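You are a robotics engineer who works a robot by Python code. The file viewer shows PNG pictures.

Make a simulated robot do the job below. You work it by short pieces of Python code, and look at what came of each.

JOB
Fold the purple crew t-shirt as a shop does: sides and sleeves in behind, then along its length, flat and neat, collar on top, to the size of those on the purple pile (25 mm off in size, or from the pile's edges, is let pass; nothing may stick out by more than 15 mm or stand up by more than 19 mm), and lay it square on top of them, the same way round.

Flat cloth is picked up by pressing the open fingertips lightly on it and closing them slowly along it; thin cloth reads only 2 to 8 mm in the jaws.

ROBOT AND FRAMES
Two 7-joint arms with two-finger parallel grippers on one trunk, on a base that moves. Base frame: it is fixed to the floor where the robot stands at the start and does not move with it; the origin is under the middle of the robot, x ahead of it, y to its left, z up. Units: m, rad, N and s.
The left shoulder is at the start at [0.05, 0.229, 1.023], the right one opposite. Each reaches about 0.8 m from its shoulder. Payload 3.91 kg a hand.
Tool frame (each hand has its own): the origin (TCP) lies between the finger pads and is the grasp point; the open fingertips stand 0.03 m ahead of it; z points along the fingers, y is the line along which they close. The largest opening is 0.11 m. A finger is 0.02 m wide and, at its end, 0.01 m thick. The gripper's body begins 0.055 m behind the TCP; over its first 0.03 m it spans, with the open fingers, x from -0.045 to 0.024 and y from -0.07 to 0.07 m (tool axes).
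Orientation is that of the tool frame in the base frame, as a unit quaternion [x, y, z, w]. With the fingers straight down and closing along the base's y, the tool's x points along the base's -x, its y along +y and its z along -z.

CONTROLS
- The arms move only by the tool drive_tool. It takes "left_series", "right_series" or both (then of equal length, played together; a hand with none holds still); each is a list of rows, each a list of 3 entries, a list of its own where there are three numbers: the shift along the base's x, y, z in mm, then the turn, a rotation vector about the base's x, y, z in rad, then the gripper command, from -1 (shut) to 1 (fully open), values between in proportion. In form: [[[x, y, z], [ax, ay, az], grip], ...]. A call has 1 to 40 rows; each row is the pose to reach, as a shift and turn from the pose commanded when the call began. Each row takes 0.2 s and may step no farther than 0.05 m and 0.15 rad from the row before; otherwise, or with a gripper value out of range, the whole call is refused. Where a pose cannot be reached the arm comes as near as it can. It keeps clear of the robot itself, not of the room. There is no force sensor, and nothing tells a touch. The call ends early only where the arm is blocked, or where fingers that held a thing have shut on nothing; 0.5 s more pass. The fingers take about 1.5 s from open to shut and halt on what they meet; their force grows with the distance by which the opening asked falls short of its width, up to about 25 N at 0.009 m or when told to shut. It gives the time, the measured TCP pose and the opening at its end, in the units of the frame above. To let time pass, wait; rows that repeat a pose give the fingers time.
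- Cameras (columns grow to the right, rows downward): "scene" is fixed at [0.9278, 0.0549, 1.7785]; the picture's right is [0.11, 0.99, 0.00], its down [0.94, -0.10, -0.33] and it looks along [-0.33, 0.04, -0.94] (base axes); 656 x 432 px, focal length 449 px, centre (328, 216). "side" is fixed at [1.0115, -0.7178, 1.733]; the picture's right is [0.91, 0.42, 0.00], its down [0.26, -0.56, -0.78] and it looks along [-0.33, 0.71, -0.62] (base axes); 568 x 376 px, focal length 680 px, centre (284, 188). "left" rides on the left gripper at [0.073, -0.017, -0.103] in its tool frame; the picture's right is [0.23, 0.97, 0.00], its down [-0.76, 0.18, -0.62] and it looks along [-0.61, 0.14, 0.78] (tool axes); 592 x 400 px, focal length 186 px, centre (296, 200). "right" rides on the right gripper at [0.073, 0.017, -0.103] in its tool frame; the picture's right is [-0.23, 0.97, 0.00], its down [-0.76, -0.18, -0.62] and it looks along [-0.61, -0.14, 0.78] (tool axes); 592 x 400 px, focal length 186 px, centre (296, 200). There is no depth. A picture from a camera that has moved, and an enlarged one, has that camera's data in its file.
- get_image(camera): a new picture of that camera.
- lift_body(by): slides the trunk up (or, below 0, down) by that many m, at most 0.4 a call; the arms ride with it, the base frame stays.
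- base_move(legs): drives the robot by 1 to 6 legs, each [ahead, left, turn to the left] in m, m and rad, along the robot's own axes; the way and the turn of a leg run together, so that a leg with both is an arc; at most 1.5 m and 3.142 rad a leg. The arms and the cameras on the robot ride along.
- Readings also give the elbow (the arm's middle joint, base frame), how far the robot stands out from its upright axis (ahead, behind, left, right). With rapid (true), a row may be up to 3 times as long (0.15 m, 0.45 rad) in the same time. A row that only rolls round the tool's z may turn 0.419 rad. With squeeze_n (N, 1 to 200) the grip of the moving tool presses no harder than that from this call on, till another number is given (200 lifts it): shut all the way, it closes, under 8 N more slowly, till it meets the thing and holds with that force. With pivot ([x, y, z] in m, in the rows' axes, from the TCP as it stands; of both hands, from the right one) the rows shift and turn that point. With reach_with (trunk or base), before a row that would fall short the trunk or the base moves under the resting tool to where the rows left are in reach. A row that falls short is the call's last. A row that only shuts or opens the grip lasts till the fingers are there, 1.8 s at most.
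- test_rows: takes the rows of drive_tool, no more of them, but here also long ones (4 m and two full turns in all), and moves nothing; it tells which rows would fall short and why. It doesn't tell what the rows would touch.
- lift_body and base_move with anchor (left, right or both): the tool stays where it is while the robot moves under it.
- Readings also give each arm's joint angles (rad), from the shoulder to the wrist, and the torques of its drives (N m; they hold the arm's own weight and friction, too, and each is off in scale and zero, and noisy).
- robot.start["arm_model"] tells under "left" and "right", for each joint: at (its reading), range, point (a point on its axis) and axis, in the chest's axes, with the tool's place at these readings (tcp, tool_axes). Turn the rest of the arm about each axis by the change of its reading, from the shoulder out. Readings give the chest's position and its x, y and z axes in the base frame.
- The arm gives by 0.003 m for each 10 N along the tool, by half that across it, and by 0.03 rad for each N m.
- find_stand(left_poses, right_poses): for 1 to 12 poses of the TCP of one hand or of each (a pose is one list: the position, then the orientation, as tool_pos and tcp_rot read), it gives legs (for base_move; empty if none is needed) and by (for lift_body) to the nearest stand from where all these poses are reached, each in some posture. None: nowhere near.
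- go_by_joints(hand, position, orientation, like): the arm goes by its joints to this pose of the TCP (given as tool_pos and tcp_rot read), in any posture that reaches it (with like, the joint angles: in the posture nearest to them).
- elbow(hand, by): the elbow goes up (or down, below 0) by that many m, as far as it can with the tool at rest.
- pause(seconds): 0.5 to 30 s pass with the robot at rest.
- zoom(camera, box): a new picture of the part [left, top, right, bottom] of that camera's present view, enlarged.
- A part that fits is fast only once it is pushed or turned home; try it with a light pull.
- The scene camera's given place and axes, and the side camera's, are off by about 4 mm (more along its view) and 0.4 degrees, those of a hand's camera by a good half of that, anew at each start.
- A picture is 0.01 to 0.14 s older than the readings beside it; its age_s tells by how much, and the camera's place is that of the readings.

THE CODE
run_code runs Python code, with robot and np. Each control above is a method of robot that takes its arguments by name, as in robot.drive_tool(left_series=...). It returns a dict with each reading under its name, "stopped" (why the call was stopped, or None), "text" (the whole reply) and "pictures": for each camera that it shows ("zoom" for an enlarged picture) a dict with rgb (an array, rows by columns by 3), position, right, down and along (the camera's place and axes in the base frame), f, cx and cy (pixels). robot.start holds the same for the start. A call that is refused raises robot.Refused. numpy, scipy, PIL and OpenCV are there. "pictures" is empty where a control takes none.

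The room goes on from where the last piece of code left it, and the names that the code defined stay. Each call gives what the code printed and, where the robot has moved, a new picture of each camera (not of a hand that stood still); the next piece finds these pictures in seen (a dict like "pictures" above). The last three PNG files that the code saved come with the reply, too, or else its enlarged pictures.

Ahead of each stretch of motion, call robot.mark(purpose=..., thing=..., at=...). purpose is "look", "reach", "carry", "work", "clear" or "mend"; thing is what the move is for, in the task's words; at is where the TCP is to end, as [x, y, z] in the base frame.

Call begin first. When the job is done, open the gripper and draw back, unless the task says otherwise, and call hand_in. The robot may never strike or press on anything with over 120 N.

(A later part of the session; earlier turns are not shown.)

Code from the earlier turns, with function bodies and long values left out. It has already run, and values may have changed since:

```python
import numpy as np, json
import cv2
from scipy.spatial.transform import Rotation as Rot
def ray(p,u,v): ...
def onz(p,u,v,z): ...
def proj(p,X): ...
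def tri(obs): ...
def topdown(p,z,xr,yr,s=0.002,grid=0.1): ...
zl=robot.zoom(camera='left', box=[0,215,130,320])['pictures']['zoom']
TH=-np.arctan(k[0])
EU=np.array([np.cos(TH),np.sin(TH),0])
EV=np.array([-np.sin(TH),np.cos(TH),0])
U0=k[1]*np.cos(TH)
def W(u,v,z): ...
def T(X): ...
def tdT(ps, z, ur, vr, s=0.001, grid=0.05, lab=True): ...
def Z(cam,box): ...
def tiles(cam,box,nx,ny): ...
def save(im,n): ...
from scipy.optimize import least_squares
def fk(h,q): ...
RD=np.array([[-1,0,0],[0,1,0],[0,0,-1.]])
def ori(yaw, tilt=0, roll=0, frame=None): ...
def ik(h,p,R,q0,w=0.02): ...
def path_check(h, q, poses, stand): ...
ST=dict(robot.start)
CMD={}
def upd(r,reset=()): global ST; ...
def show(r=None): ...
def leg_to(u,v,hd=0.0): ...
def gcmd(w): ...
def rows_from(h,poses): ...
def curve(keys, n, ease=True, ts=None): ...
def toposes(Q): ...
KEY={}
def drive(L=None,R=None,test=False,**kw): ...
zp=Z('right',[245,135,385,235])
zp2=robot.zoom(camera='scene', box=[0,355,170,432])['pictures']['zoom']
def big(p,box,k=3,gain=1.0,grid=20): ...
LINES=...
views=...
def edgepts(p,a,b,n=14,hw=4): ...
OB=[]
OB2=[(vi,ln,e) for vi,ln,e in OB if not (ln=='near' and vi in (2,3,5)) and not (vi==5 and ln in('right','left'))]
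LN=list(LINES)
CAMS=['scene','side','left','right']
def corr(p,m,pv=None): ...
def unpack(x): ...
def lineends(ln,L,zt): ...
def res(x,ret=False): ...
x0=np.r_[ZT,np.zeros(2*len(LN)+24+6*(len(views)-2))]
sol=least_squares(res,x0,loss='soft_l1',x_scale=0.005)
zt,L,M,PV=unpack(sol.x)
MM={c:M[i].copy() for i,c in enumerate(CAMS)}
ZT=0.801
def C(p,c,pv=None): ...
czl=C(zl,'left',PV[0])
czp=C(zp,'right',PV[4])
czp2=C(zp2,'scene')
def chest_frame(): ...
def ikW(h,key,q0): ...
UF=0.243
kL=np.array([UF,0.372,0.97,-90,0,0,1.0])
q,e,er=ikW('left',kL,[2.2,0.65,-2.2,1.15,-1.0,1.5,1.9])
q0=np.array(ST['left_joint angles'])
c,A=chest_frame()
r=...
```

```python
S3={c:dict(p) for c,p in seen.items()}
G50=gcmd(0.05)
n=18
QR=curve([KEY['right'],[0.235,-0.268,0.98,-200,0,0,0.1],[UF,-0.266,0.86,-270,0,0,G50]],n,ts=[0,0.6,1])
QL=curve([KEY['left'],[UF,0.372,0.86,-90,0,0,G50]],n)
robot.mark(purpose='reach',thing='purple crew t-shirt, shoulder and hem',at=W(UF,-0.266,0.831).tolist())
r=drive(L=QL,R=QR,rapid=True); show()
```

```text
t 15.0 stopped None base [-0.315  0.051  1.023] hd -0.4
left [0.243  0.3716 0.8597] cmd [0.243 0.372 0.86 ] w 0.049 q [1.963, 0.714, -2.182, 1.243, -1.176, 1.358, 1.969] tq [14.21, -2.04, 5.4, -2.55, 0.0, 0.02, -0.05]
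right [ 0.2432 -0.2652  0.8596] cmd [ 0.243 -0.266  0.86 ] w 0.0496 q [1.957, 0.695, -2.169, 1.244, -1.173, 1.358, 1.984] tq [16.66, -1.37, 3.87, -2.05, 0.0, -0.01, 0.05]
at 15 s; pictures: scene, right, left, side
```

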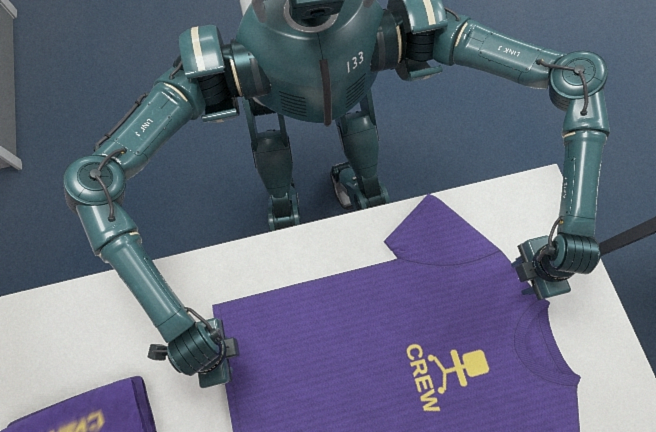

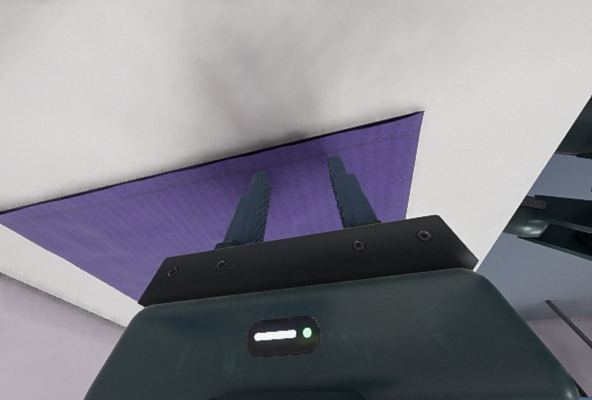

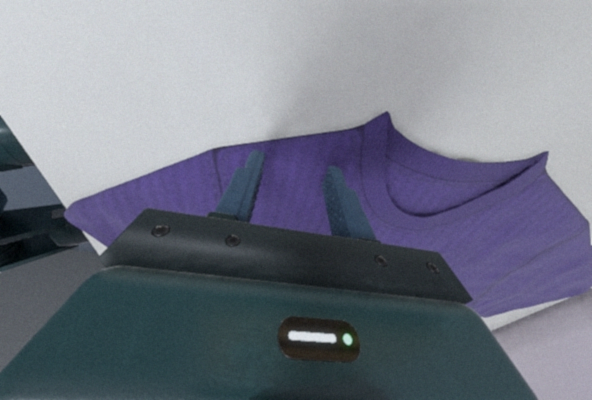

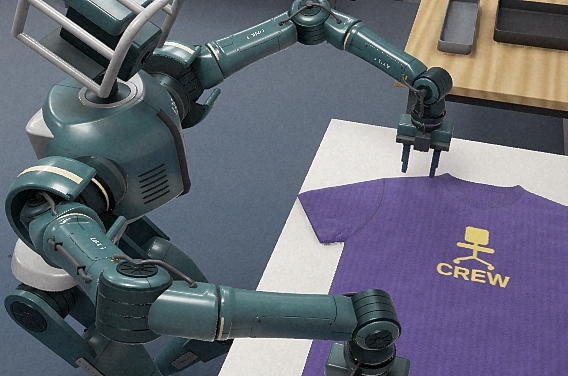

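```python
S4={c:dict(p) for c,p in seen.items()}
views+= [('left',3,S3['left']),('left',4,S4['left']),('right',4,S4['right'])]
SEG2=[(7,'near',(78,5),(135,160)),(7,'sltop',(160,152),(235,119)),(7,'sh',(250,114),(330,101)),(7,'sh2',(470,140),(498,172)),(7,'far',(535,226),(585,198)),
(8,'near',(3,115),(62,200)),(8,'sltop',(95,196),(205,153)),(8,'sh',(228,147),(355,127)),(8,'sh2',(555,180),(585,218)),
(9,'near',(480,255),(588,72)),(9,'seam',(421,120),(407,212)),(9,'fseam',(8,227),(130,299))]
for vi,ln,a,b in SEG2:
    e=edgepts(views[vi][2],a,b,n=10,hw=4); OB2.append((vi,ln,e))
x0=np.r_[sol.x,np.zeros(18)]
sol=least_squares(res,x0,loss='soft_l1',x_scale=0.005); zt,L,M,PV=unpack(sol.x)
print('zt',zt,'cost',sol.cost)
for ln in LN: print(ln,[np.round(T(a)[:2],4) for a in lineends(ln,L,zt)])
for c,m in zip(CAMS,M): print(c,np.round(m[:3]*1000,1),np.round(np.degrees(m[3:]),2))
for v,m in zip(views[2:],PV): print(v[:2],np.round(m[:3]*1000,1),np.round(np.degrees(m[3:]),2))
print(res(sol.x,True)[-12:])
MM={c:M[i].copy() for i,c in enumerate(CAMS)}
def fingers_overlay(h,p,cor=True):
    q=C(p,h) if cor else p; im=np.ascontiguousarray(p['rgb']).copy()
    P=np.array(ST[h+'_tool_pos']); R=Rot.from_quat(ST[h+'_tcp_rot']).as_matrix(); w=ST[h+'_width']
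    for sg in (-1,1):
        pts=[[0.01,sg*w/2,-0.0],[0.01,sg*w/2,0.03],[-0.01,sg*w/2,0.03],[-0.01,sg*(w/2+0.01),0.03],[0.01,sg*(w/2+0.01),0.03],[0.01,sg*w/2,0.03]]
        uv=proj(q,P+np.array(pts)@R.T); cv2.polylines(im,[np.round(uv*8).astype(np.int32)],False,(255,0,0) if cor else (0,255,0),1,cv2.LINE_AA,3)
    return im
zr=Z('right',[235,115,365,205]); zlf=Z('left',[235,115,365,205])
for h,z,n in (('right',zr,'a.png'),('left',zlf,'b.png')):
    z2=dict(z); z2['rgb']=np.clip(z['rgb']*1.5,0,255).astype(np.uint8); z2['rgb']=fingers_overlay(h,z2,False); save(cv2.resize(fingers_overlay(h,z2),None,fx=2,fy=2),n)
```

```text
zt 0.8002817804403045 cost 56.46163983692381
near [array([ 0.0075, -0.85  ]), array([5.0e-04, 5.6e-01])]
left [array([0.02 , 0.573]), array([0.75 , 0.577])]
right [array([ 0.02  , -1.0339]), array([ 0.75  , -0.7574])]
far [array([ 0.774, -0.85 ]), array([0.7835, 0.55  ])]
seam [array([ 0.1341, -0.27  ]), array([0.134, 0.12 ])]
hem [array([ 0.14  , -0.2827]), array([ 0.6   , -0.2812])]
sltop [array([0.0308, 0.2757]), array([0.1558, 0.3547])]
slopen [array([0.0114, 0.2339]), array([0.0805, 0.1266])]
sh [array([0.1798, 0.3676]), array([0.2745, 0.4033])]
sh2 [array([0.4881, 0.4049]), array([0.5817, 0.3714])]
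fseam [array([ 0.6281, -0.27  ]), array([0.6282, 0.1   ])]
scene [-1.6  0.6  0.9] [-0.19  0.03 -0.25]
side [-1.8  0.5 -0.3] [-0.18  0.23  0.03]
left [-1.1 -0.2  2.7] [0.34 0.04 0.5 ]
right [-4.2  0.3 -4.5] [0.04 0.4  0.9 ]
('left', 0) [ 0.7  1.  -1.6] [0.28 0.03 0.09]
('right', 0) [-1.4  0.6 -0.5] [-0.07 -0.06  0.12]
('left', 1) [-0.5  0.2  0.2] [0.41 0.06 0.03]
('right', 1) [-0.3 -0.8  0.7] [ 0.01 -0.16  0.13]
('right', 2) [ 1.3  0.1 -0.8] [ 0.07  0.   -0.06]
('left', 3) [-0.1 -0.  -0.3] [ 0.02  0.48 -0.04]
('left', 4) [-2.1 -0.7  0.4] [-0.03  0.15 -0.19]
('right', 4) [6.4 0.2 7.4] [-0.2   0.25 -0.33]
[(7, 'near', 0.01, 0.05), (7, 'sltop', 0.1, 0.14), (7, 'sh', -0.16, 0.13), (7, 'sh2', 0.03, 0.1), (7, 'far', 0.07, 0.13), (8, 'near', 0.0, 0.09), (8, 'sltop', -0.03, 0.19), (8, 'sh', 0.05, 0.24), (8, 'sh2', -0.01, 0.11), (9, 'near', 0.29, 2.42), (9, 'seam', -0.09, 0.17), (9, 'fseam', 0.01, 0.28)]
at 15 s; pictures: a.png, b.png
```

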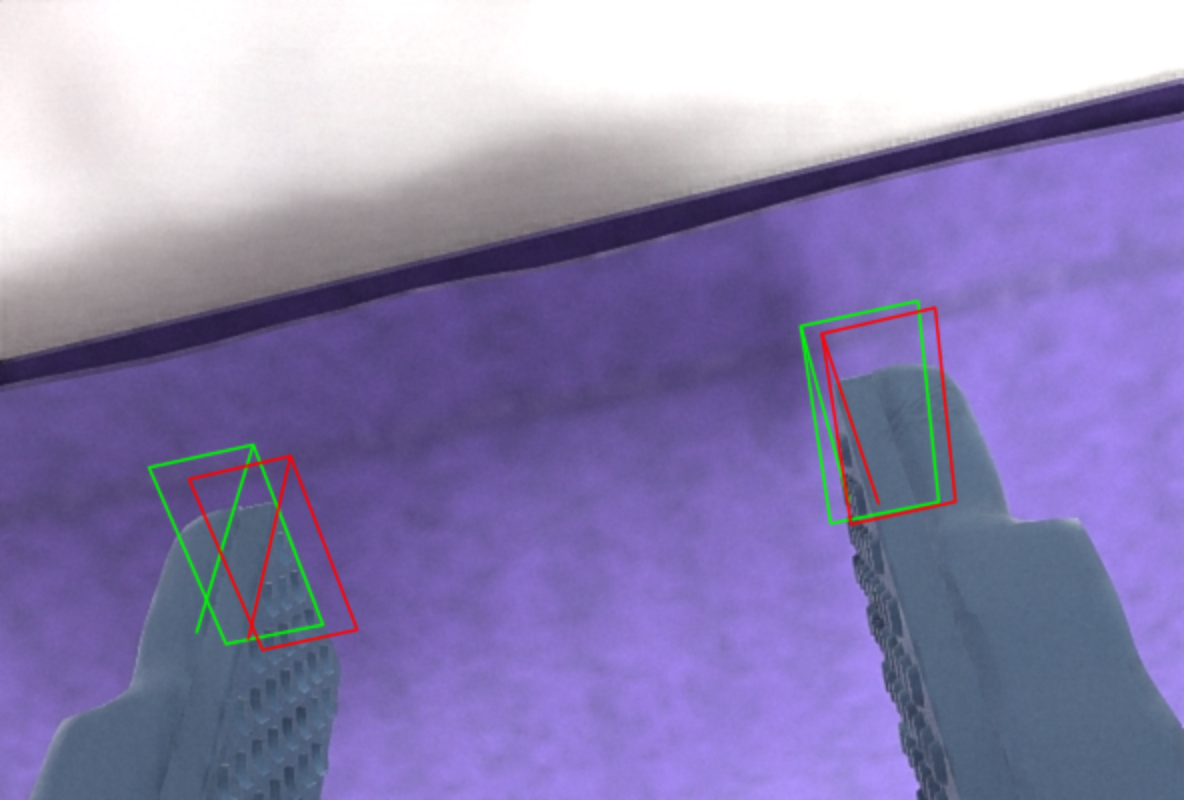

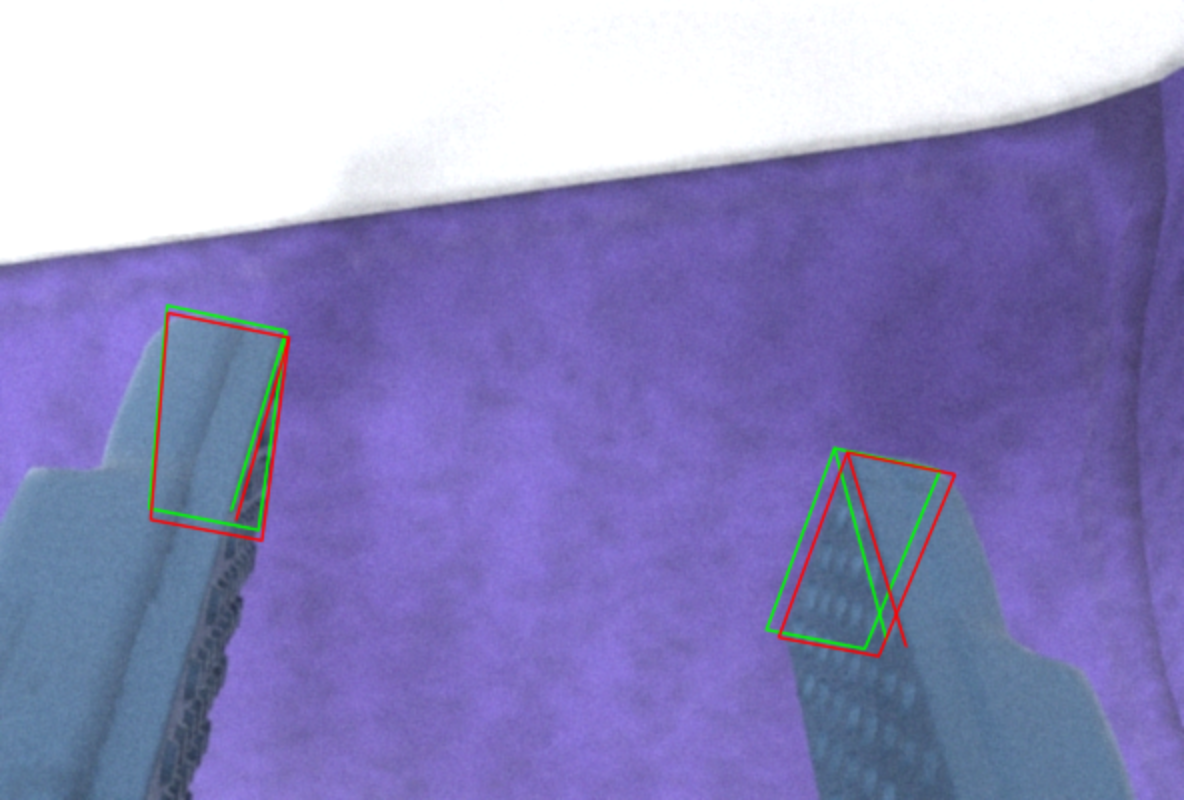

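```python
OB2=[o for o in OB2 if not (o[0]==9 and o[1]=='near')]
e=edgepts(views[9][2],(485,246),(585,76),n=12,hw=7); print(e.round(1)); OB2.append((9,'near',e))
e=edgepts(views[9][2],(10,210),(410,113),n=14,hw=5); OB2.append((9,'hem',e)); print(e.round(1))
sol=least_squares(res,sol.x,loss='soft_l1',x_scale=0.005); zt,L,M,PV=unpack(sol.x)
print('zt',zt,'cost',sol.cost)
for ln in LN: print(ln,[np.round(T(a)[:2],4) for a in lineends(ln,L,zt)])
for c,m in zip(CAMS,M): print(c,np.round(m[:3]*1000,1),np.round(np.degrees(m[3:]),2))
for v,m in zip(views[2:],PV): print(v[:2],np.round(m[:3]*1000,1),np.round(np.degrees(m[3:]),2))
print(res(sol.x,True)[-13:])
print(S4['right']['position'],S4['right']['age_s'],ST['right_tool_pos'])
zs=Z('side',[385,120,465,190])
z2=dict(zs); z2['rgb']=fingers_overlay('left',corr(zs,M[1]),False); save(z2['rgb'],'a.png')
```

```text
[[533.2 170.3]
 [541.3 154.3]
 [564.2 105.4]
 [571.5  88.9]
 [589.1  78.4]]
[[  9.8 209.2]
 [ 40.6 201.8]
 [ 71.4 194.6]
 [102.2 187.1]
 [133.  179.8]
 [163.8 172.5]
 [194.6 165. ]
 [225.4 157.9]
 [256.2 150.5]
 [287.  143.1]
 [317.8 135.9]
 [348.6 128.4]
 [379.4 121.1]
 [410.2 113.7]]
zt 0.8016076374582687 cost 68.72333645355874
near [array([ 0.0072, -0.85  ]), array([0.0006, 0.56  ])]
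left [array([0.02  , 0.5735]), array([0.75  , 0.5774])]
right [array([ 0.02  , -1.0314]), array([ 0.75  , -0.7573])]
far [array([ 0.7747, -0.85  ]), array([0.7833, 0.55  ])]
seam [array([ 0.1339, -0.27  ]), array([0.1337, 0.12  ])]
hem [array([ 0.14  , -0.2805]), array([ 0.6   , -0.2814])]
sltop [array([0.0305, 0.2762]), array([0.1555, 0.3552])]
slopen [array([0.0117, 0.2341]), array([0.0808, 0.1267])]
sh [array([0.1796, 0.3682]), array([0.2743, 0.4039])]
sh2 [array([0.4882, 0.4051]), array([0.5817, 0.3716])]
fseam [array([ 0.6283, -0.27  ]), array([0.6279, 0.1   ])]
scene [-1.8 -0.1  1.4] [-0.2   0.1  -0.25]
side [-2.2  0.   0.4] [-0.15  0.25  0.04]
left [-0.9 -0.   1.7] [0.27 0.04 0.5 ]
right [-4.  -0.3 -5.9] [-0.03  0.49  0.84]
('left', 0) [ 0.9  1.2 -2.1] [0.32 0.   0.13]
('right', 0) [-1.   0.3 -0.6] [-0.11 -0.05  0.04]
('left', 1) [-0.5  0.7  0.3] [0.41 0.05 0.01]
('right', 1) [ 0.5 -0.3  0.4] [ 0.01 -0.16  0.02]
('right', 2) [ 0.9  0.3 -0.7] [ 0.1  -0.04 -0.25]
('left', 3) [-0.6  0.1 -0.1] [ 0.03  0.47 -0.05]
('left', 4) [-2.4 -0.7  0.6] [-0.02  0.16 -0.18]
('right', 4) [ 8.3 -1.   8.1] [-0.14  0.27  0.1 ]
[(7, 'near', 0.01, 0.05), (7, 'sltop', 0.1, 0.13), (7, 'sh', -0.15, 0.13), (7, 'sh2', 0.02, 0.1), (7, 'far', 0.07, 0.14), (8, 'near', -0.01, 0.1), (8, 'sltop', -0.03, 0.19), (8, 'sh', 0.04, 0.24), (8, 'sh2', -0.01, 0.11), (9, 'seam', -0.16, 0.33), (9, 'fseam', 0.02, 0.3), (9, 'near', 0.18, 4.21), (9, 'hem', -0.02, 0.15)]
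[ 0.8653 -0.2207  0.9637] 0.03 [0.8727, -0.1461, 0.8596]
at 15 s; pictures: a.png
```

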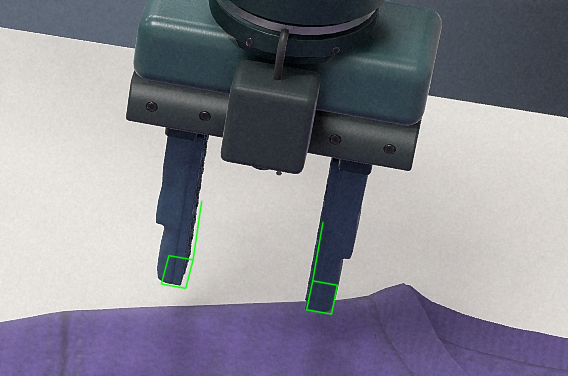

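```python
save(big(views[9][2],[390,20,592,300],3),'a.png')
print(proj(views[9][2],np.array([W(0.004,v,0.801) for v in (-0.4,-0.3,-0.2,-0.1)])))
```

```text
[[ 932.12766157 -394.63787306]
 [ 644.43258673   25.73528187]
 [ 550.48651369  163.0070344 ]
 [ 503.87116836  231.12026086]]
at 15 s; pictures: a.png
```

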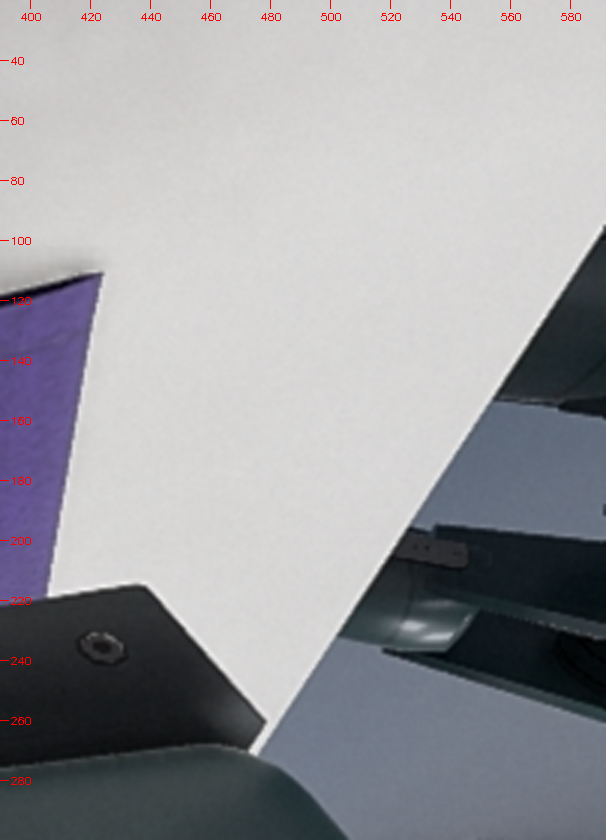

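```python
OB2=[o for o in OB2 if not (o[0]==9 and o[1]=='near')]
e=edgepts(views[9][2],(481,264),(587,101),n=12,hw=4); OB2.append((9,'near',e))
sol=least_squares(res,sol.x,loss='soft_l1',x_scale=0.005); zt,L,M,PV=unpack(sol.x)
print('zt',zt,'cost',sol.cost)
for ln in LN: print(ln,[np.round(T(a)[:2],4) for a in lineends(ln,L,zt)])
for c,m in zip(CAMS,M): print(c,np.round(m[:3]*1000,1),np.round(np.degrees(m[3:]),2))
for v,m in zip(views[2:],PV): print(v[:2],np.round(m[:3]*1000,1),np.round(np.degrees(m[3:]),2))
print(res(sol.x,True)[-4:])
MM={c:M[i].copy() for i,c in enumerate(CAMS)}
for h,vi in (('left',8),('right',9)):
    q=C(views[vi][2],h,PV[vi-2]); print(h,'cam true',T(q['position']).round(4),'told',T(views[vi][2]['position']).round(4))
# fingertip corners seen in the zooms -> place in the tool frame, given that they are 0.0496 apart
for h,z,vi,a,b in (('right',zr,9,(274/2,502/2),(838/2,379/2)),('left',zlf,8,(287/2,338/2),(845/2,453/2))):
    q=C(z,h,PV[vi-2]); A=onz(q,*a,0.83); B=onz(q,*b,0.83); k=ST[h+'_width']/np.linalg.norm(A-B); o=q['position']
    print(h,T(o+(A-o)*k).round(4),T(o+(B-o)*k).round(4))
```

```text
zt 0.8010454007131385 cost 40.782708342460545
near [array([ 0.0066, -0.85  ]), array([4.0e-04, 5.6e-01])]
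left [array([0.02  , 0.5727]), array([0.75  , 0.5759])]
right [array([ 0.02  , -1.0392]), array([ 0.75  , -0.7587])]
far [array([ 0.7721, -0.85  ]), array([0.7802, 0.55  ])]
seam [array([ 0.1344, -0.27  ]), array([0.1333, 0.12  ])]
hem [array([ 0.14  , -0.2816]), array([ 0.6   , -0.2804])]
sltop [array([0.0306, 0.276 ]), array([0.1557, 0.3549])]
slopen [array([0.0113, 0.2338]), array([0.0804, 0.1265])]
sh [array([0.1797, 0.3678]), array([0.2745, 0.4034])]
sh2 [array([0.4879, 0.4043]), array([0.5814, 0.3707])]
fseam [array([ 0.6266, -0.27  ]), array([0.6261, 0.1   ])]
scene [-0.5  1.   1.5] [-0.13 -0.   -0.23]
side [-1.2 -0.3 -0.3] [-0.19  0.2   0.08]
left [-1.1  0.3  2.6] [0.39 0.02 0.5 ]
right [-1.2 -0.3 -5.7] [-0.15  0.16  0.56]
('left', 0) [ 1.   1.  -1.4] [0.28 0.04 0.15]
('right', 0) [-0.4  0.4  0.2] [ 0.06 -0.1   0.09]
('left', 1) [-0.6  0.5  0.2] [0.39 0.08 0.03]
('right', 1) [-0.4 -0.3  0.4] [ 0.13 -0.13  0.05]
('right', 2) [ 1.   0.2 -0. ] [ 0.21 -0.05 -0.13]
('left', 3) [-0.2 -0.1 -0.4] [ 0.01  0.53 -0.07]
('left', 4) [-2.5 -0.7  0.6] [-0.05  0.15 -0.22]
('right', 4) [ 2.2 -0.7  0.6] [-0.05 -0.47 -0.05]
[(9, 'seam', -0.05, 0.22), (9, 'fseam', -0.02, 0.28), (9, 'hem', -0.01, 0.08), (9, 'near', -0.02, 0.89)]
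left cam true [0.2245 0.4416 0.9612] told [0.2277 0.444  0.9625]
right cam true [ 0.228  -0.3431  0.9685] told [ 0.2256 -0.3381  0.9637]
right [ 0.2688 -0.2775  0.8414] [ 0.2192 -0.2776  0.8414]
left [0.2152 0.3809 0.8305] [0.2642 0.3809 0.8305]
at 15 s; pictures: none, as the robot has not moved
```

```python
FO=[('right',zr,(274/2,502/2),(838/2,379/2)),('left',zlf,(287/2,338/2),(845/2,453/2))]
FP={h:(np.array(ST[h+'_tool_pos']),Rot.from_quat(ST[h+'_tcp_rot']).as_matrix(),ST[h+'_width']) for h in ('left','right')}
res0=res
def res2(x):
    zt,L,M,PV=unpack(x[:-2]); r=[res0(x[:-2])]
    for (h,z,a,b),dw in zip(FO,x[-2:]):
        P,R,w=FP[h]; q=corr(z,M[CAMS.index(h)]); w=w+dw
        uv=proj(q,P+np.array([[0.01,-w/2,0.03],[0.01,w/2,0.03]])@R.T); r.append(((uv-np.array([a,b]))/2.5).ravel())
    r.append(x[-2:]/0.0008)
    return np.concatenate(r)
sol2=least_squares(res2,np.r_[sol.x,0,0],loss='soft_l1',x_scale=0.005); zt,L,M,PV=unpack(sol2.x[:-2])
print('zt',zt,'cost',sol2.cost,sol2.x[-2:],res2(sol2.x)[-10:].round(1))
for c,m in zip(CAMS,M): print(c,np.round(m[:3]*1000,1),np.round(np.degrees(m[3:]),2))
for v,m in zip(views[2:],PV): print(v[:2],np.round(m[:3]*1000,1),np.round(np.degrees(m[3:]),2))
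for ln in ('seam','fseam','hem','sh'): print(ln,[np.round(T(a)[:2],4) for a in lineends(ln,L,zt)])
MM={c:M[i].copy() for i,c in enumerate(CAMS)}
for h,vi in (('left',8),('right',9)):
    P,R,w=FP[h]; tip=P+R[:,2]*0.03; pv=PV[vi-2]; cp=views[vi][2]['position']
    print(h,'tip true',T(cp+pv[:3]+Rot.from_rotvec(pv[3:]).apply(tip-cp)).round(4),'told',T(tip).round(4))
```

```text
zt 0.7973601774724935 cost 46.30685160814105 [ 0.00186863 -0.00056735] [ 0.4 -0.2 -0.9 -0.3 -0.3  0.1  0.4  0.1  2.3 -0.7]
scene [-0.5  1.4  3.3] [-0.18 -0.05 -0.21]
side [-1.5  0.6 -0.4] [-0.27  0.2   0.09]
left [-0.9 -0.6  5. ] [0.46 0.01 0.53]
right [-3.2 -4.6 -3.1] [-0.15  0.16  0.63]
('left', 0) [ 0.5  0.8 -2.1] [0.21 0.06 0.13]
('right', 0) [-0.2  0.4  0.4] [ 0.1  -0.14  0.09]
('left', 1) [-0.8  0.1 -0.5] [0.33 0.1  0.02]
('right', 1) [0.4 0.2 1.4] [ 0.15 -0.24  0.06]
('right', 2) [ 2.4 -0.6  1. ] [ 0.14 -0.09 -0.13]
('left', 3) [-0.1  0.1 -1. ] [ 0.03  0.53 -0.07]
('left', 4) [-2.5 -0.3 -0.2] [-0.05  0.15 -0.21]
('right', 4) [ 0.5 -0.3  1.7] [-0.04 -0.49 -0.03]
seam [array([ 0.1341, -0.27  ]), array([0.1333, 0.12  ])]
fseam [array([ 0.6265, -0.27  ]), array([0.626, 0.1  ])]
hem [array([ 0.14 , -0.283]), array([ 0.6   , -0.2821])]
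sh [array([0.1799, 0.3674]), array([0.2746, 0.403 ])]
left tip true [0.2398 0.3717 0.8295] told [0.243  0.3718 0.8297]
right tip true [ 0.2447 -0.2659  0.8313] told [ 0.2431 -0.2652  0.8296]
at 15 s; pictures: none, as the robot has not moved
```

```python
def k_(h,**kw):
    k=KEY[h].copy()
    for n,v in kw.items():
        if n[0]=='d': k['uvzytrg'.index(n[1])]+=v
        else: k['uvzytrg'.index(n[0])]=v
    return k
def line(h,k,n,ease=True): return curve([KEY[h],k],n,ease)
r=drive(L=line('left',k_('left',u=0.246,v=0.373,z=0.831),4),R=line('right',k_('right',u=0.242,v=-0.267,z=0.830),4)); show()
zr=Z('right',[235,115,365,205]); zlf=Z('left',[235,115,365,205]); zs=Z('side',[385,130,465,190])
```

```text
t 16.3 stopped None base [-0.315  0.051  1.023] hd -0.4
left [0.246  0.3722 0.836 ] cmd [0.246 0.373 0.831] w 0.0487 q [1.913, 0.71, -2.183, 1.232, -1.194, 1.307, 1.967] tq [9.97, -2.0, 3.14, -0.85, 0.0, -0.5, -0.06]
right [ 0.2415 -0.2665  0.83  ] cmd [ 0.242 -0.267  0.83 ] w 0.0496 q [1.902, 0.7, -2.178, 1.253, -1.196, 1.3, 1.99] tq [16.62, -1.11, 3.66, -1.68, -0.09, -0.06, 0.1]
at 16 s; pictures: scene, right, left, side, 049_zoom.png, 050_zoom.png, 051_zoom.png
```

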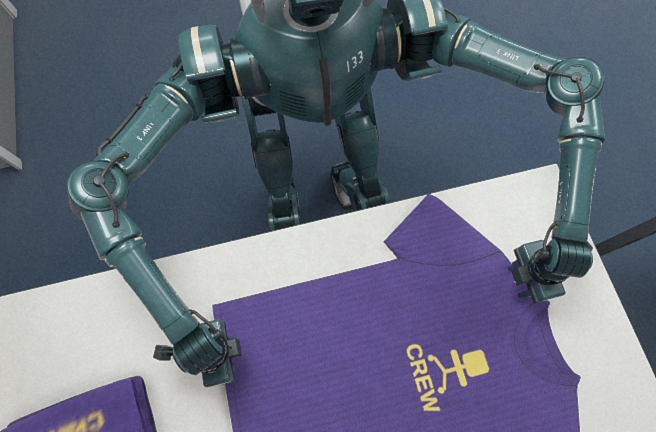

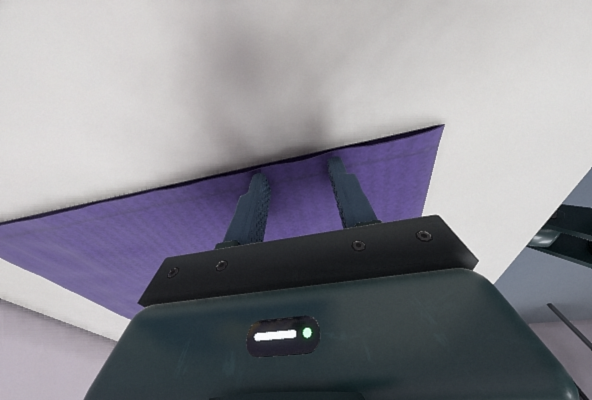

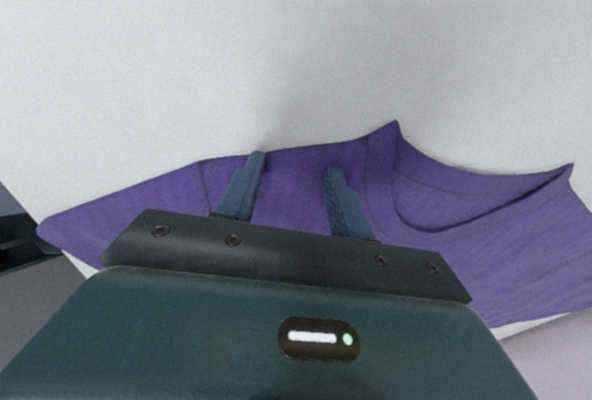

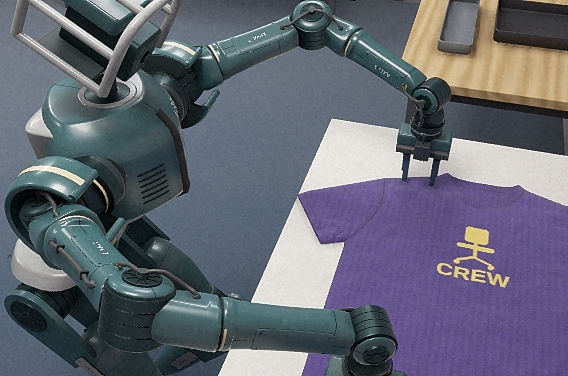

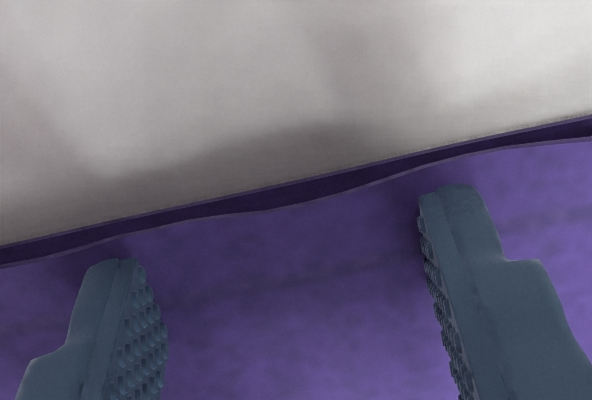

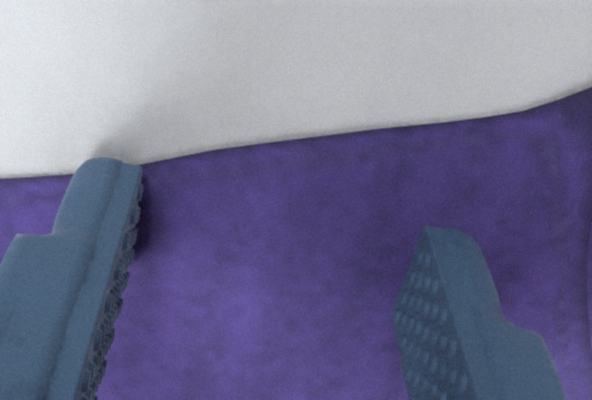

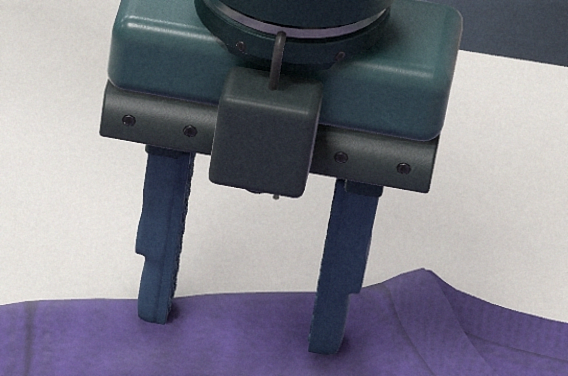

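```python
robot.mark(purpose='reach',thing='purple crew t-shirt, shoulder and hem',at=W(UF,-0.267,0.827).tolist())
r=drive(L=line('left',k_('left',z=0.8335),2),R=line('right',k_('right',z=0.826),2)); show()
zr=Z('right',[235,115,365,205])
for h in ('left','right'): print(h,np.degrees(Rot.from_matrix(Rot.from_quat(ST[h+'_tcp_rot']).as_matrix()@CMD[h][1].T).as_rotvec()).round(2))
```

```text
t 16.9 stopped None base [-0.315  0.051  1.023] hd -0.4
left [0.2459 0.3722 0.8362] cmd [0.246  0.373  0.8335] w 0.049 q [1.915, 0.712, -2.183, 1.234, -1.194, 1.309, 1.969] tq [12.09, -1.65, 4.02, -0.98, 0.05, 0.01, -0.02]
right [ 0.242  -0.2667  0.8282] cmd [ 0.242 -0.267  0.826] w 0.0496 q [1.899, 0.7, -2.178, 1.253, -1.197, 1.297, 1.99] tq [13.95, -2.27, 2.78, -1.11, 0.26, -0.09, 0.09]
left [ 0.26 -0.23  0.18]
right [0.08 0.09 0.18]
at 17 s; pictures: scene, side, 054_zoom.png
```

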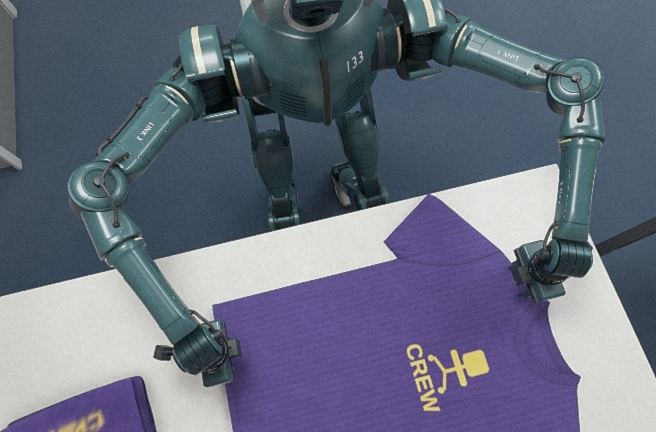

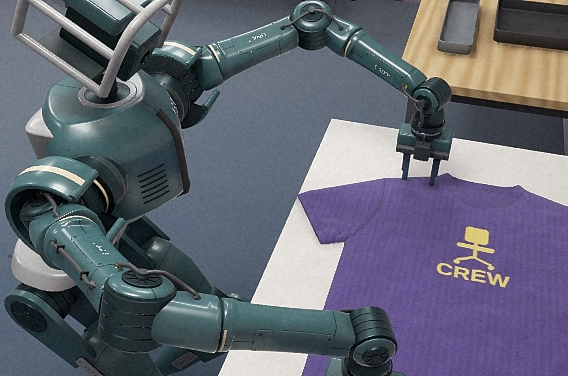

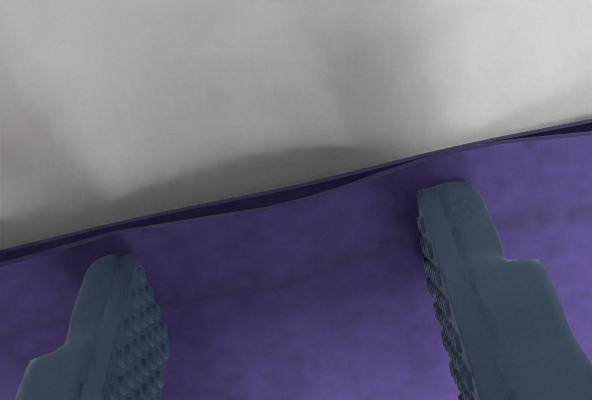

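```python
robot.mark(purpose='work',thing='purple crew t-shirt, pinch the fold line',at=W(UF,-0.267,0.828).tolist())
r=drive(L=line('left',k_('left',g=-1),9,False),R=line('right',k_('right',g=-1),9,False)); show()
zr=Z('right',[235,115,365,205]); zlf=Z('left',[235,115,365,205]); zs=Z('side',[385,130,465,190])
```

```text
t 30.0 stopped None base [-0.315  0.051  1.023] hd -0.4
left [0.2465 0.3721 0.8362] cmd [0.246  0.373  0.8335] w 0.0067 q [1.911, 0.712, -2.178, 1.227, -1.189, 1.311, 1.958] tq [11.6, -1.62, 3.8, -1.6, -0.01, 0.11, -0.06]
right [ 0.2422 -0.2662  0.8283] cmd [ 0.242 -0.267  0.826] w 0.0064 q [1.901, 0.703, -2.176, 1.26, -1.199, 1.29, 1.993] tq [14.68, -1.28, 2.9, -1.67, -0.07, 0.05, 0.1]
at 30 s; pictures: scene, right, left, side, 057_zoom.png, 058_zoom.png, 059_zoom.png
```

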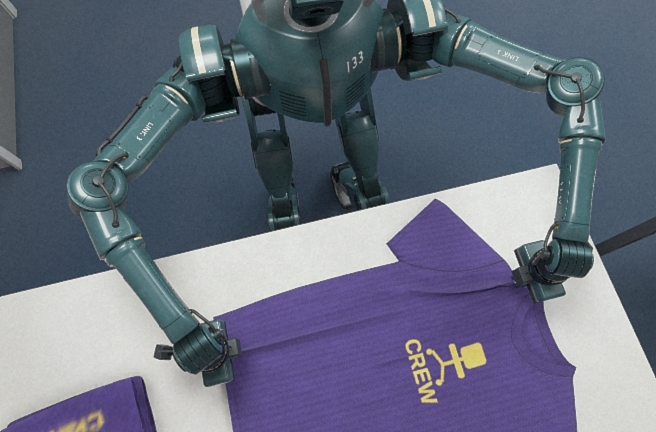

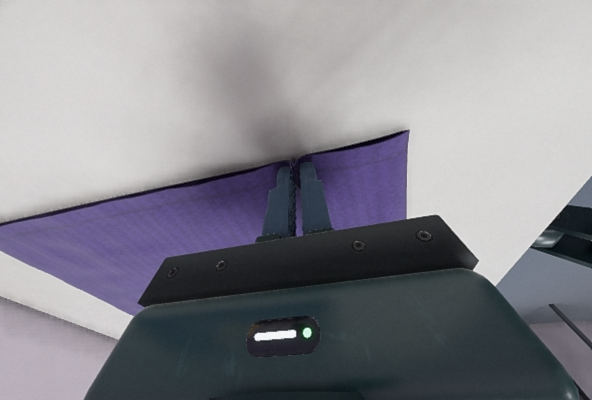

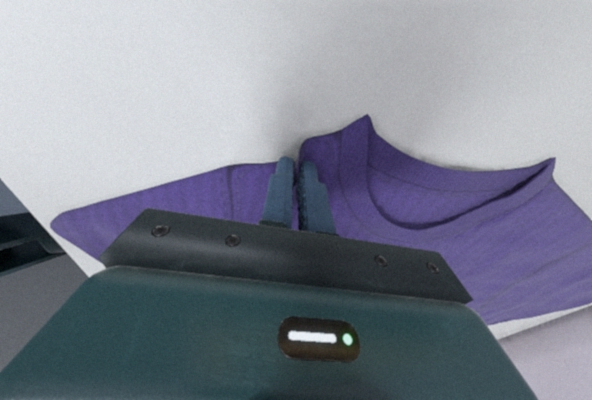

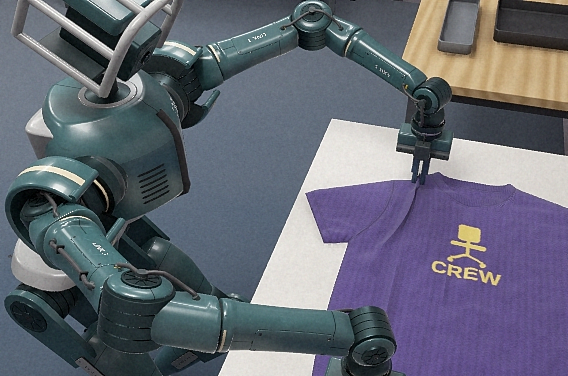

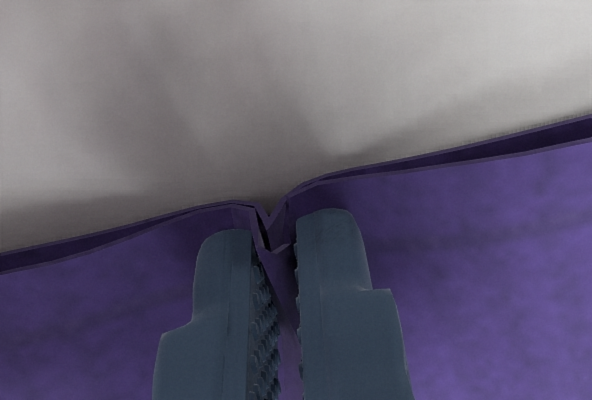

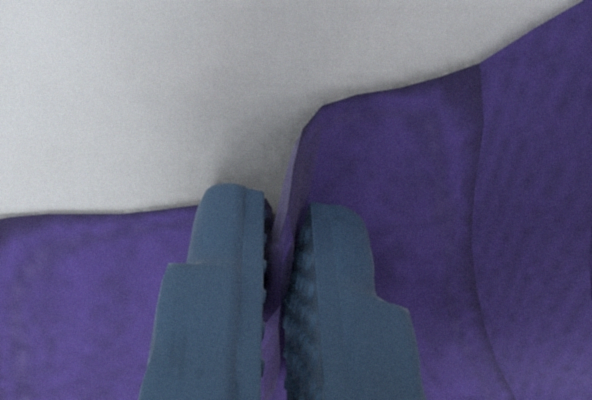

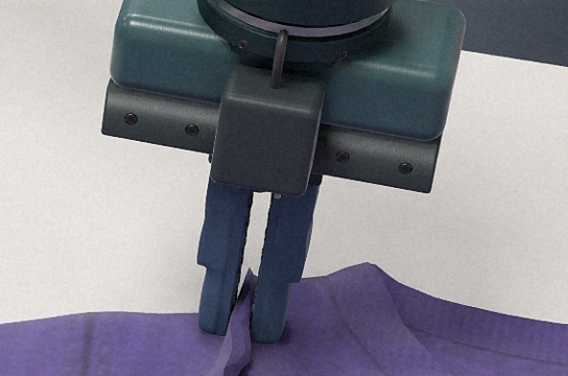

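```python
def both(keysL,keysR,n,**kw): return curve([KEY['left']]+keysL,n,**kw),curve([KEY['right']]+keysR,n,**kw)
robot.mark(purpose='work',thing='purple crew t-shirt, lift by the fold line',at=W(0.20,-0.268,1.10).tolist())
QL,QR=both([k_('left',z=0.96,u=0.244),k_('left',z=1.108,u=0.204,v=0.374)],[k_('right',z=0.952,u=0.24),k_('right',z=1.10,u=0.20,v=-0.268)],12)
r=drive(L=QL,R=QR); show()
zr=Z('right',[200,90,400,230])
```

```text
t 33.0 stopped None base [-0.315  0.051  1.022] hd -0.4
left [0.204 0.373 1.108] cmd [0.204 0.374 1.108] w 0.0038 q [2.339, 0.621, -2.075, 1.009, -1.052, 1.88, 1.883] tq [12.81, -3.55, 4.27, -2.91, -0.22, 0.03, 0.0]
right [ 0.2001 -0.2673  1.0999] cmd [ 0.2   -0.268  1.1  ] w 0.0043 q [2.332, 0.637, -2.056, 1.068, -1.051, 1.861, 1.927] tq [14.03, -3.54, 3.24, -2.85, -0.21, 0.11, 0.11]
at 33 s; pictures: scene, right, left, side, 062_zoom.png
```

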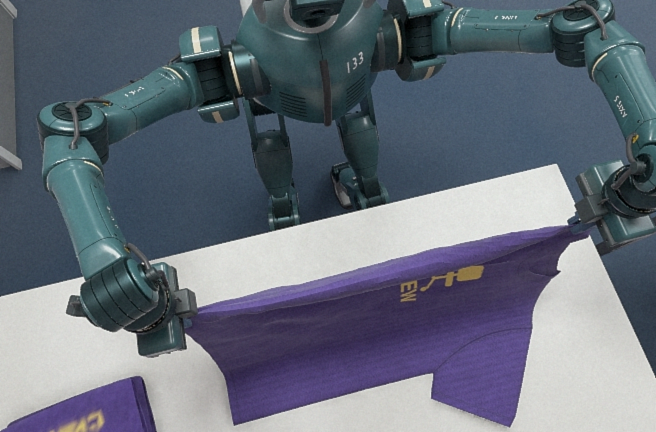

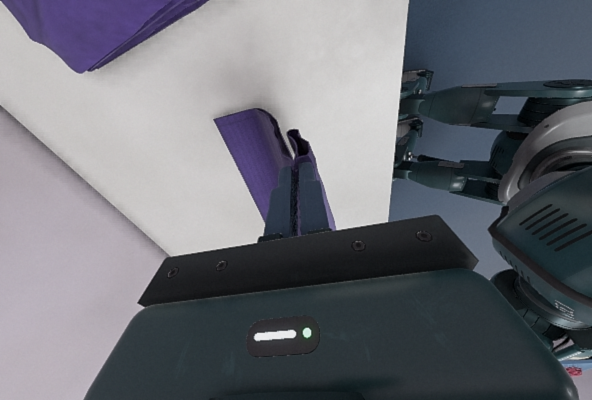

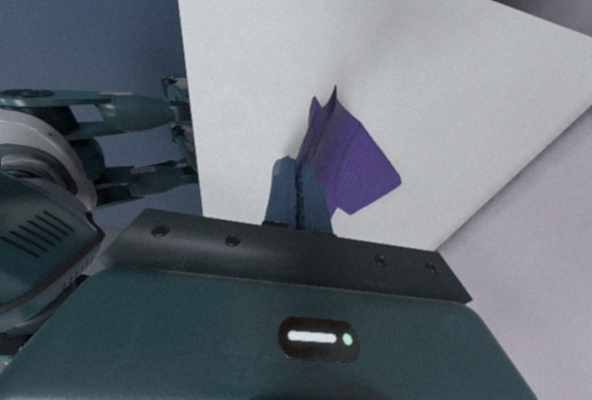

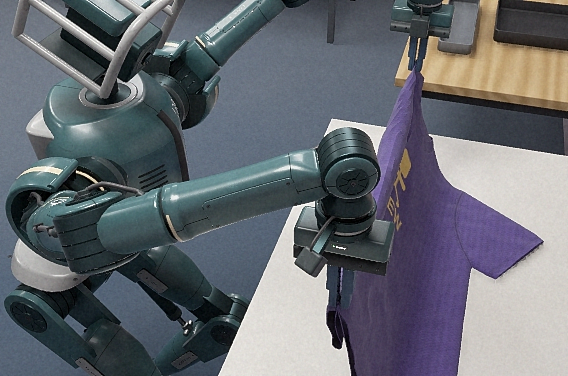

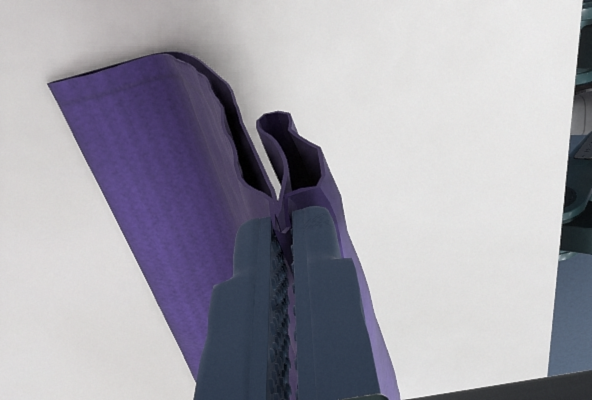

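```python
robot.mark(purpose='work',thing='purple crew t-shirt, lift clear to turn it over',at=W(0.04,-0.268,1.36).tolist())
QL,QR=both([k_('left',z=1.118,u=0.044,t=12)],[k_('right',z=1.11,u=0.04,t=12)],7)
drive(L=QL,R=QR,test=True)
r=drive(L=QL,R=QR); show()
def ride(r,old):
    # after a trunk or base move: carry the commanded poses along
    c0,A0=np.array(old['chest position']),np.array(old['chest axes']).T; upd(r)
    for h in ('left','right'):
        g=CMD[h][2]; CMD[h]=[np.array(r[h+'_tool_pos']),Rot.from_quat(r[h+'_tcp_rot']).as_matrix(),g]; KEY[h]=tokey(h)
def tokey(h):
    R=Rot.from_euler('z',-TH).as_matrix()@CMD[h][1]@RD.T
    roll,nt,yaw=Rot.from_matrix(R).as_euler('XYZ',degrees=True)
    y0=KEY[h][3]; yaw=y0+(yaw-y0+180)%360-180
    return np.r_[T(CMD[h][0]),yaw,-nt,roll,CMD[h][2]]
if not r['stopped']:
    old=ST; r=robot.lift_body(by=0.25); ride(r,old); show(); print(KEY, r['trunk travel left (down, up)'])
```

```text
every row is in reach
t 35.1 stopped None base [-0.321  0.049  1.023] hd -0.0
left [0.0442 0.3738 1.1177] cmd [0.044 0.374 1.118] w 0.0035 q [2.752, 1.103, -2.046, 1.838, -1.066, 1.861, 2.279] tq [6.68, -6.92, 4.81, -3.59, -0.31, -0.04, -0.07]
right [ 0.0404 -0.2673  1.1096] cmd [ 0.04  -0.268  1.11 ] w 0.0043 q [2.721, 1.107, -2.012, 1.88, -1.061, 1.843, 2.321] tq [7.13, -7.85, 3.28, -3.61, -0.39, 0.04, 0.09]
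t 38.8 stopped None base [-0.321  0.049  1.272] hd -0.0
left [0.0439 0.3729 1.3665] cmd [0.0439 0.3729 1.3665] w 0.0035 q [2.751, 1.103, -2.044, 1.841, -1.066, 1.861, 2.283] tq [7.59, -6.96, 5.14, -3.35, -0.3, 0.03, -0.05]
right [ 0.0408 -0.2673  1.3584] cmd [ 0.0408 -0.2673  1.3584] w 0.0043 q [2.726, 1.105, -2.023, 1.88, -1.059, 1.84, 2.32] tq [8.37, -7.68, 3.97, -3.88, -0.35, 0.08, 0.03]
{'right': array([ 4.07727626e-02, -2.67278118e-01,  1.35840000e+00, -2.69927048e+02,
        1.19694014e+01,  2.35203787e-01, -1.00000000e+00]), 'left': array([ 4.39077561e-02,  3.72922250e-01,  1.36650000e+00, -8.99534818e+01,
        1.20331709e+01, -1.68497418e-02, -1.00000000e+00])} [-0.493, 0.01]
at 39 s; pictures: scene, right, left, side
```

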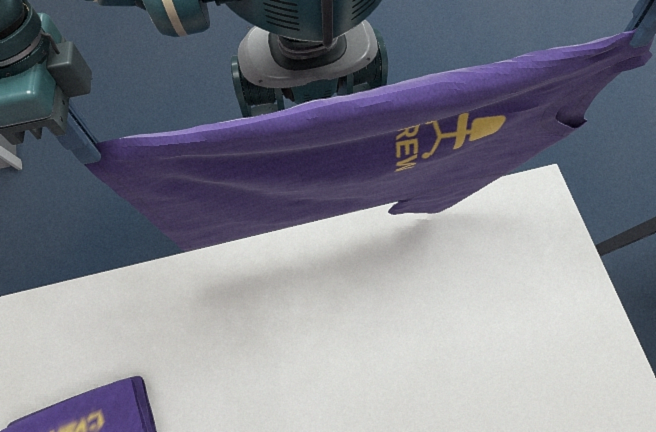

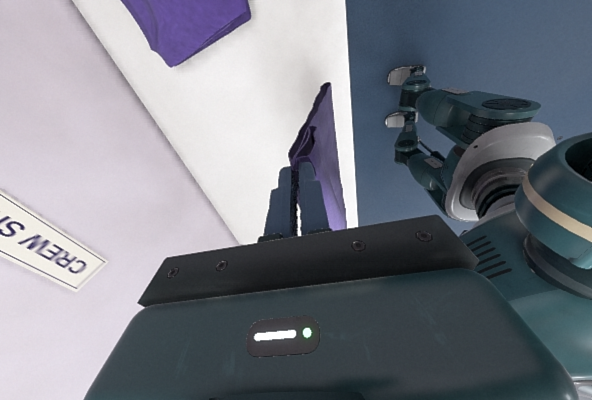

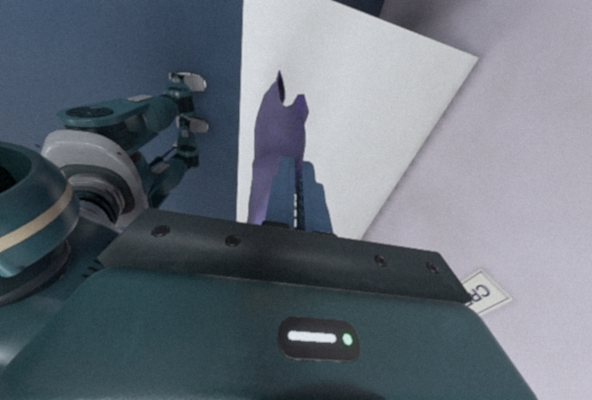

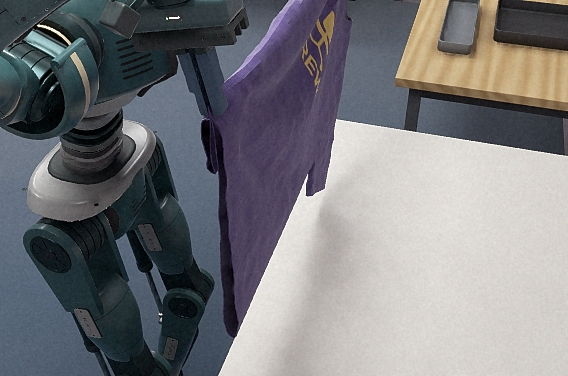

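```python
S5={c:dict(p) for c,p in seen.items()}
pile_r2=Z('right',[105,0,265,80])
za=Z('scene',[370,160,510,250]); zb=Z('side',[270,140,370,215])
print('pelvis',T(tri([(C(S5['scene'],'scene'),322,80),(C(S5['side'],'side'),128,192)])[0]))
for uv in ((155,150),(135,185),(110,212)):
    o,d=ray(C(S5['side'],'side'),*uv); t=(0.049-o@EV)/(d@EV); print('pelvis mid',T(o+t*d).round(3))
for uv in ((120,275),(135,320),(145,360)):
    o,d=ray(C(S5['side'],'side'),*uv); t=(0.049-0.125-o@EV)/(d@EV); print('thigh R',T(o+t*d).round(3))
```

```text
pelvis [-0.30186159  0.06843583  0.88147372]
pelvis mid [-0.214  0.049  1.013]
pelvis mid [-0.268  0.049  0.919]
pelvis mid [-0.337  0.049  0.834]
thigh R [-0.255 -0.076  0.8  ]
thigh R [-0.243 -0.076  0.675]
thigh R [-0.238 -0.076  0.548]
at 39 s; pictures: 068_zoom.png, 069_zoom.png, 070_zoom.png
```

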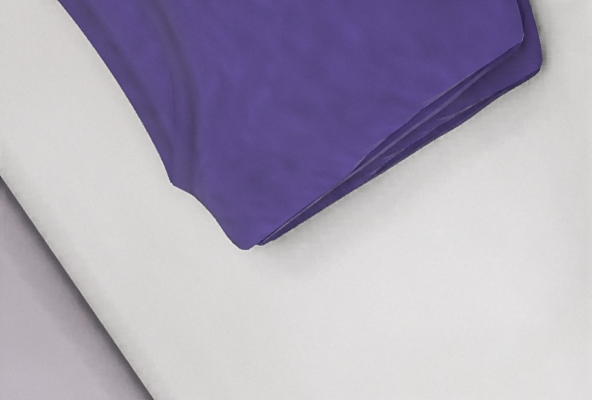

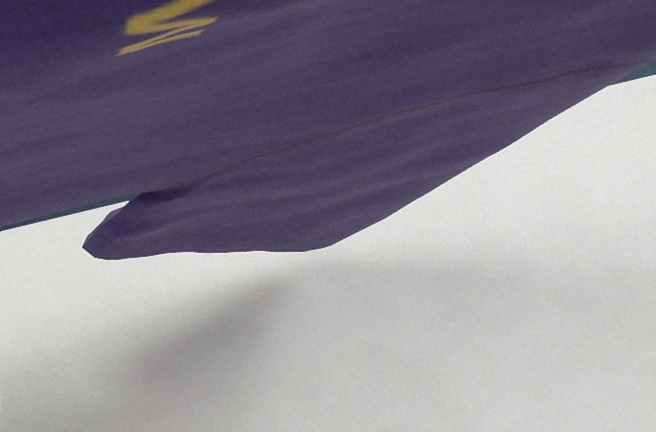

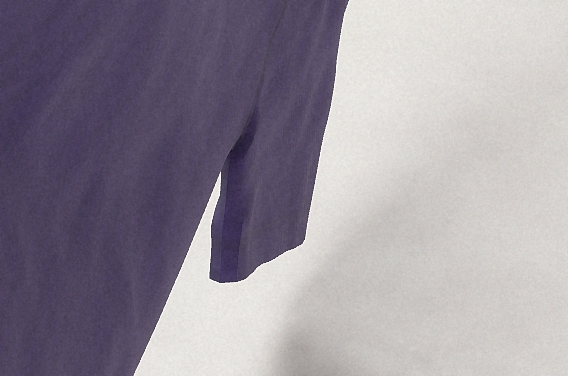

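```python
ca,cb=C(za,'scene'),C(zb,'side')
for a,b in (((320,250),(303,243)),((95,257),(225,282)),((145,193),(243,138))):
    X,e=tri([(ca,*a),(cb,*b)]); print(T(X).round(3),e)
X,e=tri([(C(S5['scene'],'scene'),185,250),(C(S5['side'],'side'),233,337)]); print('hem corner',T(X).round(3),e)
X,e=tri([(C(S5['right'],'right'),329,83),(C(S5['side'],'side'),233,337)]); print('hem corner',T(X).round(3),e)
# ridge sag: ridge silhouette in the scene picture, taken at u=0.047
for uv in ((110,140),(200,126),(300,104),(400,79),(500,57),(600,40)):
    o,d=ray(C(S5['scene'],'scene'),*uv); t=(0.04+U0-o@EU)/(d@EU); print(T(o+t*d).round(3))
```

```text
[0.061 0.244 0.837] [array([-0.2, -0.6]), array([0.9, 0.2])]
[0.059 0.123 0.909] [array([-0.9, -3.9]), array([4.4, 1.8])]
[0.058 0.137 0.969] [array([0.4, 2.1]), array([-1.9, -1.1])]
hem corner [ 0.055 -0.28   0.968] [array([-0.1, -0.2]), array([0.3, 0.1])]
hem corner [ 0.046 -0.268  0.95 ] [array([-0.9,  1. ]), array([-1.8,  0.6])]
[ 0.04  -0.245  1.344]
[ 0.04  -0.15   1.334]
[ 0.04  -0.036  1.335]
[0.04  0.081 1.343]
[0.04  0.202 1.344]
[0.04  0.333 1.335]
at 39 s; pictures: none, as the robot has not moved
```

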